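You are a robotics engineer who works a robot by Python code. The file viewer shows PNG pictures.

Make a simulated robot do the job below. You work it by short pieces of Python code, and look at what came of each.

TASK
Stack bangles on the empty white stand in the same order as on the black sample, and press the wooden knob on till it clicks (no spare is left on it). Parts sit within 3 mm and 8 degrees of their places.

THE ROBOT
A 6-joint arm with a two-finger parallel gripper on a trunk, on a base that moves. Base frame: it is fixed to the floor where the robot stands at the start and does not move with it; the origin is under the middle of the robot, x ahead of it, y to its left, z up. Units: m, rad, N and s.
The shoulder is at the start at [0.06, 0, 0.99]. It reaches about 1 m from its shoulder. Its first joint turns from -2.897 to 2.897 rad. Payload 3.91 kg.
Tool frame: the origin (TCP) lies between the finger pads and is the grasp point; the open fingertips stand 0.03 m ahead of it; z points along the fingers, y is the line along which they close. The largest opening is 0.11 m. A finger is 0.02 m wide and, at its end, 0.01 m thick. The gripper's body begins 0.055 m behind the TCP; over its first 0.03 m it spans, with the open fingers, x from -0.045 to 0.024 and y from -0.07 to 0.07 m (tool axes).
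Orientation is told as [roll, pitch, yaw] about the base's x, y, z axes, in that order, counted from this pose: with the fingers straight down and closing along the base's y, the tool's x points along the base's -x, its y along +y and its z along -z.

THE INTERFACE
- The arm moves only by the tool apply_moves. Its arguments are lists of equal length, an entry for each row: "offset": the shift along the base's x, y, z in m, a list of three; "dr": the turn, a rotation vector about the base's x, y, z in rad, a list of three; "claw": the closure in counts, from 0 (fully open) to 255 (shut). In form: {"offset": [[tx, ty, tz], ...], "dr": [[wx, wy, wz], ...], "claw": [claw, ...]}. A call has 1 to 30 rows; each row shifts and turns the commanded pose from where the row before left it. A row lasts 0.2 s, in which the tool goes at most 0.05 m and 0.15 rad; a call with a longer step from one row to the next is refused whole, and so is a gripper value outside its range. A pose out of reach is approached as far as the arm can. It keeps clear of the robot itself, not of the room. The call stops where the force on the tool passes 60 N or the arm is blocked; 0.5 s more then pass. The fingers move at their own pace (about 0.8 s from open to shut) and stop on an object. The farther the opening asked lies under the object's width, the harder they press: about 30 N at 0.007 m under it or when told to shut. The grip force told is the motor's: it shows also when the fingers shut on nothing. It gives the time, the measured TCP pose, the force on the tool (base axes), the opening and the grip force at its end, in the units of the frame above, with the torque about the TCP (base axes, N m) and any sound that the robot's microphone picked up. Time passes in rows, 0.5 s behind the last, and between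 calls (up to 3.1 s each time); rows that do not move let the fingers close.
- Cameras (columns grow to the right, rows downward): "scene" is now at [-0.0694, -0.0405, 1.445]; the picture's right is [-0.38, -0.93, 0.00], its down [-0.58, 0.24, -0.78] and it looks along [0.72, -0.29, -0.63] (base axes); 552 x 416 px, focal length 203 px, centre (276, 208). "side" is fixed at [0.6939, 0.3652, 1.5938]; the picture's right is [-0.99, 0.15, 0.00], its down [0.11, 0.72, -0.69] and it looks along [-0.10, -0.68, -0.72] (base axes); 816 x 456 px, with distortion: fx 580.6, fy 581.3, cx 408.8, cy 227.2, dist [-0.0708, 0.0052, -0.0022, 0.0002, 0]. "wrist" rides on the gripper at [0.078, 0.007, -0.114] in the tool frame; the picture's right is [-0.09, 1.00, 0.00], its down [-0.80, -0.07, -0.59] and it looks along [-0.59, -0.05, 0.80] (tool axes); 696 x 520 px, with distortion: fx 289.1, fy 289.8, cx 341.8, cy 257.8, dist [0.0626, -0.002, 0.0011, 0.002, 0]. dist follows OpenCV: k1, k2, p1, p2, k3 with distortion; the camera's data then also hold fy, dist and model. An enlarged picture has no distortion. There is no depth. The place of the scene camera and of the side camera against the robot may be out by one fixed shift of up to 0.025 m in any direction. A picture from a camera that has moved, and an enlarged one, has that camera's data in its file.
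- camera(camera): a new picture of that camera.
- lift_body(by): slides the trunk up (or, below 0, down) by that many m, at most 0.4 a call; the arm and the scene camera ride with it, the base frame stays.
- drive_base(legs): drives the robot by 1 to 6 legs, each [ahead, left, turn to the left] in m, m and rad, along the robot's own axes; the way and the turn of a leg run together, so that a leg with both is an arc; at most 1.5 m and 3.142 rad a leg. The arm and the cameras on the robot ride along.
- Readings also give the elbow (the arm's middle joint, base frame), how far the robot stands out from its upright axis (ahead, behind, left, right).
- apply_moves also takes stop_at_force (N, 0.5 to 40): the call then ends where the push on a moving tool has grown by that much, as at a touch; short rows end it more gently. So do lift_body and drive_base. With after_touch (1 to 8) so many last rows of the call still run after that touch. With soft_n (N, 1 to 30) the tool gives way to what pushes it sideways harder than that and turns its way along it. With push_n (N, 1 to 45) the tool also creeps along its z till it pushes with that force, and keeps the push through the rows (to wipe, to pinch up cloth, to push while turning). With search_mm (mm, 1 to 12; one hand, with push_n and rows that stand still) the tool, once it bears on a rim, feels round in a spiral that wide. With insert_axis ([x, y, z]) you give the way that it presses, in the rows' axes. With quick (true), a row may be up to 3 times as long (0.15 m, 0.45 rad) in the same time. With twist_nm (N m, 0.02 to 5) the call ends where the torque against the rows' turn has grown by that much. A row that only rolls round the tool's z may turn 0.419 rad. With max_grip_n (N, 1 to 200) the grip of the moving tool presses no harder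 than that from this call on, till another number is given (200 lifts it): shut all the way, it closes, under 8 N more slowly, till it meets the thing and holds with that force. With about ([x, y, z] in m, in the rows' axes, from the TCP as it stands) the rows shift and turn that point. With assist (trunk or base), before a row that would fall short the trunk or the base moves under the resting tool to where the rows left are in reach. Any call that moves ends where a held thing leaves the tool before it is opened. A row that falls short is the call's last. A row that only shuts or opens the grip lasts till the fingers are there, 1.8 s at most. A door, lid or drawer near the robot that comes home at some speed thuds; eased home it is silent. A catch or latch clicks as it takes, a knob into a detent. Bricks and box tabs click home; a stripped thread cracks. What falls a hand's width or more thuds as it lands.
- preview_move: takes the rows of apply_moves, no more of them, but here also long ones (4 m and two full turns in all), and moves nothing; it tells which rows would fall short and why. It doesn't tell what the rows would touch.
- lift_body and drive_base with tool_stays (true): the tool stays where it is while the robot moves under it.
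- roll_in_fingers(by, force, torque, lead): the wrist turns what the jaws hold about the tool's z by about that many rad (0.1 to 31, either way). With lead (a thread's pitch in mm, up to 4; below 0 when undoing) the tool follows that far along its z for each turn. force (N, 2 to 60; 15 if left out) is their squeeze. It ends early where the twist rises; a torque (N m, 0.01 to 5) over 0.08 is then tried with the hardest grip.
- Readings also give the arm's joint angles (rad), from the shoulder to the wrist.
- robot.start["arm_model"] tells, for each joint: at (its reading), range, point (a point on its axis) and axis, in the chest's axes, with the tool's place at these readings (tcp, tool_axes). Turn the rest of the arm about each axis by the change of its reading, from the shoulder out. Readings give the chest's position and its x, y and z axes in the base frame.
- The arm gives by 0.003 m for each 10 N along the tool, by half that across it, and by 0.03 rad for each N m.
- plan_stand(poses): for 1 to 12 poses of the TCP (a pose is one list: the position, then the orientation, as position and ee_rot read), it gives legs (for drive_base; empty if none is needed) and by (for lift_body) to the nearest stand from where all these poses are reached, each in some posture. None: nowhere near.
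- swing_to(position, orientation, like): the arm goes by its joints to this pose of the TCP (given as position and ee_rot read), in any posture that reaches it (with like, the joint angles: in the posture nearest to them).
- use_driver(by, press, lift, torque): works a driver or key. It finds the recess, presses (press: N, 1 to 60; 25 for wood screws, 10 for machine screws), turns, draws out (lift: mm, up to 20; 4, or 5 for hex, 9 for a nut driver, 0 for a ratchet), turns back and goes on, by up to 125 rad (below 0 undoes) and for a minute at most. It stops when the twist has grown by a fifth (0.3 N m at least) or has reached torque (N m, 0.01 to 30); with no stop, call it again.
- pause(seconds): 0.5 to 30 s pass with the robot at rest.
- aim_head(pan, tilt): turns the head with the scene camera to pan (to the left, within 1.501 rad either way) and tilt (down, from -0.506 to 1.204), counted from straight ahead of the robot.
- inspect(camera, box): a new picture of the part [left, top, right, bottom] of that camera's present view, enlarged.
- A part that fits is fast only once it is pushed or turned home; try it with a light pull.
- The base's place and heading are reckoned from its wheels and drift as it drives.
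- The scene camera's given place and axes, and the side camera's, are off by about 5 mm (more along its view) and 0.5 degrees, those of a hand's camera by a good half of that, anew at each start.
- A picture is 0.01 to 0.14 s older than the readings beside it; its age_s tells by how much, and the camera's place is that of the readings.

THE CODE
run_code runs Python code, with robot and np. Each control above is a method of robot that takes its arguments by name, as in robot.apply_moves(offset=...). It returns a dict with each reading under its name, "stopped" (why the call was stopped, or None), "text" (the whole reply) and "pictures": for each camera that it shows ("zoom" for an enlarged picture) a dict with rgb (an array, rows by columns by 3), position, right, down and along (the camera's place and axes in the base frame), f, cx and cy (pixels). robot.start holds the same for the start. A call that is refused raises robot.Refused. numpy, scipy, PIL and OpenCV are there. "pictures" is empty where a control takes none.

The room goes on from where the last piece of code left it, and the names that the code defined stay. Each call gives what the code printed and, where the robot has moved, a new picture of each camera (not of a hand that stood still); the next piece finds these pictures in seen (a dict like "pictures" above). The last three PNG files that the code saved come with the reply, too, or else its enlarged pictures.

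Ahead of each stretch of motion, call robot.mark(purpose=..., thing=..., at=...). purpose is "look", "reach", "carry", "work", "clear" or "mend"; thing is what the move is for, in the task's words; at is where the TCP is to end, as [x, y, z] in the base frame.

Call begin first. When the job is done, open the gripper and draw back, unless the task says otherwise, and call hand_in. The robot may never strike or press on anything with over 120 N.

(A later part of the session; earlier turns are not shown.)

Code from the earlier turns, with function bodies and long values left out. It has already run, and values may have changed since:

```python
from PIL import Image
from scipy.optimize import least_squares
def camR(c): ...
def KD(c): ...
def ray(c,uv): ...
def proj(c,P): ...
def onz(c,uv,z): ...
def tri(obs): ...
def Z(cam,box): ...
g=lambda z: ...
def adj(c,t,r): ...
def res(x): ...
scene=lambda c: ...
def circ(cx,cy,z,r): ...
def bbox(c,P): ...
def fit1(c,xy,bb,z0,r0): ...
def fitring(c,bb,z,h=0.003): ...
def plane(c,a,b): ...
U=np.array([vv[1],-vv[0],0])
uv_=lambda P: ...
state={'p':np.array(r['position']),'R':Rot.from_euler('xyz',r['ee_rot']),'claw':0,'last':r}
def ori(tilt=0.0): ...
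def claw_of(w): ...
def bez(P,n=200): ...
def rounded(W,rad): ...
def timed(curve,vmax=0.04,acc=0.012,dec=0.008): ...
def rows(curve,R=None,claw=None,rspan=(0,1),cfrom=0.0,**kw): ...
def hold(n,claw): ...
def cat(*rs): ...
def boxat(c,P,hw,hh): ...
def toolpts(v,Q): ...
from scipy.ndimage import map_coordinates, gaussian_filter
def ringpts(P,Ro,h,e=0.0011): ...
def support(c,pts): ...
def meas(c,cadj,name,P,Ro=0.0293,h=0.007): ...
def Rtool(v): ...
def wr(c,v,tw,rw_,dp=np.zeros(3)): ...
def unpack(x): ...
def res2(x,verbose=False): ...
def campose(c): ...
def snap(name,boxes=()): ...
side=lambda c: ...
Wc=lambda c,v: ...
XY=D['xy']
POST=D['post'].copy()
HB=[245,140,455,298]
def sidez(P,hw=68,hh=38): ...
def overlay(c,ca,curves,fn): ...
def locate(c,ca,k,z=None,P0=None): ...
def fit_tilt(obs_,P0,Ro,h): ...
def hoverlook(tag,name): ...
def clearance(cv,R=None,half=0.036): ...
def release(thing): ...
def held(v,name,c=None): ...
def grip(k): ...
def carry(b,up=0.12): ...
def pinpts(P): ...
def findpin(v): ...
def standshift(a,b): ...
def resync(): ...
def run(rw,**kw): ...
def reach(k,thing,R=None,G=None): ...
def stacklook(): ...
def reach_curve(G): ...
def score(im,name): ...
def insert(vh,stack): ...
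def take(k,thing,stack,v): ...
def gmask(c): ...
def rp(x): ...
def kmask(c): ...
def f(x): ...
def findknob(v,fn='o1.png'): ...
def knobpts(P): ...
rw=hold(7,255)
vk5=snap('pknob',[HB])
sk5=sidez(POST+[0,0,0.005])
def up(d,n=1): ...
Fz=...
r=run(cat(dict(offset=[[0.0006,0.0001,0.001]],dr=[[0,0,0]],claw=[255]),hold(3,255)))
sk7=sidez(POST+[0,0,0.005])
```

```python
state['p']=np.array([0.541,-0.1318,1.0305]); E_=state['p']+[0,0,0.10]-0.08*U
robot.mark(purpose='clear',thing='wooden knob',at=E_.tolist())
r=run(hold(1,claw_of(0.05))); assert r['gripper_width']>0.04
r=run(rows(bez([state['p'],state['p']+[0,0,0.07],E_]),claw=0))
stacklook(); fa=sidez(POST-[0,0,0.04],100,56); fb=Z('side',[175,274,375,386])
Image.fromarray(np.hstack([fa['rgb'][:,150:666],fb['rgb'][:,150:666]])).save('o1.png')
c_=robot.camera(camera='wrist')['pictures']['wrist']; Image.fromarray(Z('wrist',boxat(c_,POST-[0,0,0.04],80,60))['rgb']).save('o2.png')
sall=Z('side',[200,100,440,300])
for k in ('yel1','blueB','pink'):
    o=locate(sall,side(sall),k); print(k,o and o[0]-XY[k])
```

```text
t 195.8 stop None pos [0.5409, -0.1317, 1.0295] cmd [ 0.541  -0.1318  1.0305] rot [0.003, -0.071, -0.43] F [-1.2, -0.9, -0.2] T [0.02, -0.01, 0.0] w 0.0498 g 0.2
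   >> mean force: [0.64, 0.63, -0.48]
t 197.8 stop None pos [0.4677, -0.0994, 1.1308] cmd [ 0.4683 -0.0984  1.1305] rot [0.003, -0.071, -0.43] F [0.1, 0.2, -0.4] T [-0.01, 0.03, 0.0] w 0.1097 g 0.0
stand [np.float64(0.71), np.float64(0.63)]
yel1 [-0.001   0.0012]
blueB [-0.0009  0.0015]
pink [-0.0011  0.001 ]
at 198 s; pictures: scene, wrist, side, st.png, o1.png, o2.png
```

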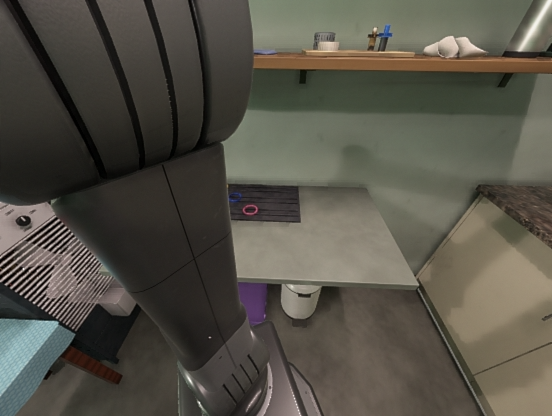

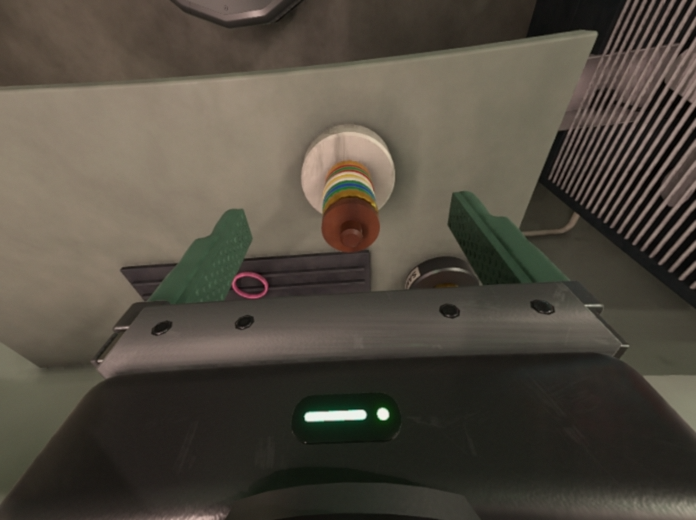

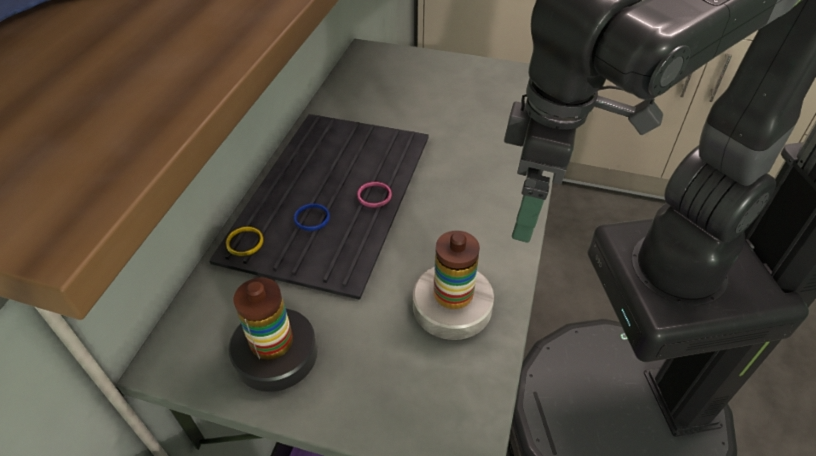

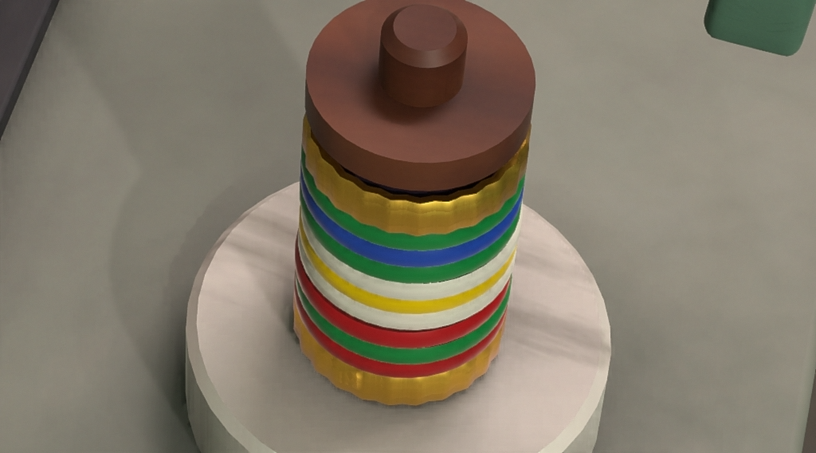

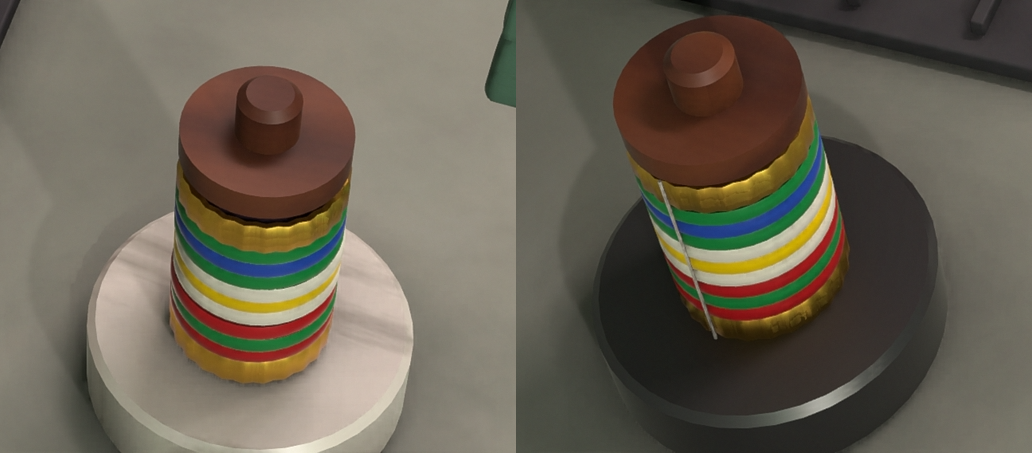

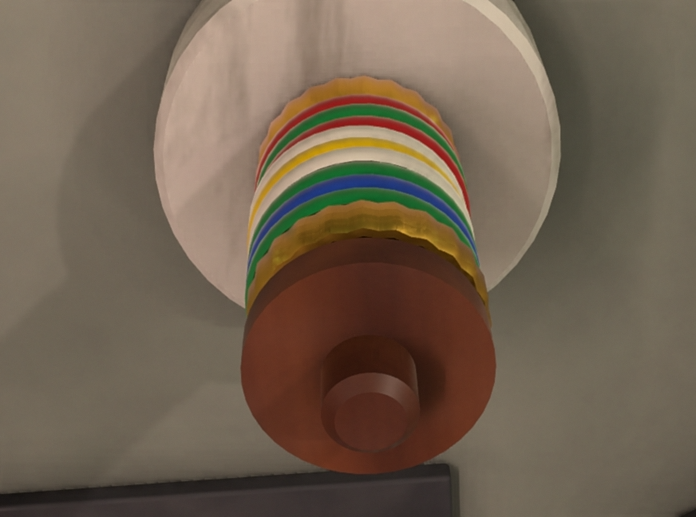

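```python
stf=sidez(POST-[0,0,0.05],76,43); c=side(stf); n=np.nan
xy=onz(c,(420,77),POST[2]+0.0102)[0]
print('post top',fit1(c,xy,[334,42,502,168.5],.987,.022)[0])
print('knob disc top',fit1(c,xy,[306,n,536,162],.998,.03)[0])
print('knob underside',least_squares(lambda z:bbox(c,circ(xy[0],xy[1],z[0],0.0295))[3]-191.5,[.987]).x)
def height(c,top,base,P0):
    s=least_squares(lambda x:np.r_[proj(c,[x[0],x[1],x[2]])[0]-top,bbox(c,circ(x[0],x[1],0.8945,x[3]))[[0,2,3]]-base],np.r_[P0,0.057],x_scale=.01); return s.x,s.fun.round(1)
print('mine',height(side(fa),(269+150,93),(95+150,412+150,441),[.542,-.134,1.016]))
print('sample',height(side(fb),(696-516+150,53),(598-516+150,938-516+150,417),[.81,-.09,1.016]))
```

```text
post top [0.9871 0.0218]
knob disc top [0.9987 0.0294]
knob underside [0.9872]
mine (array([ 0.5405, -0.1386,  1.0109,  0.0581]), array([ 2.1,  0.2, -1.3, -1.1, -0.2]))
sample (array([ 0.8064, -0.0907,  1.0162,  0.0583]), array([ 3.7, -1.2, -1.5, -2.7,  1.2]))
at 198 s; pictures: 343_zoom.png
```

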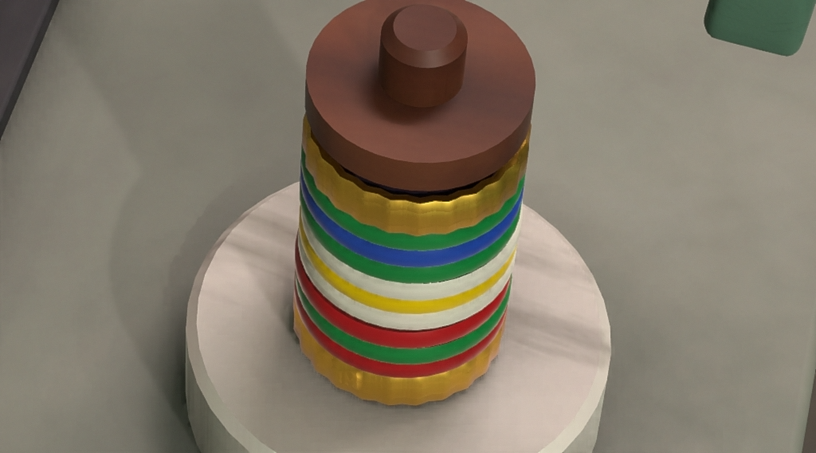

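Request:
hand_in()

```text
Handed in.
```

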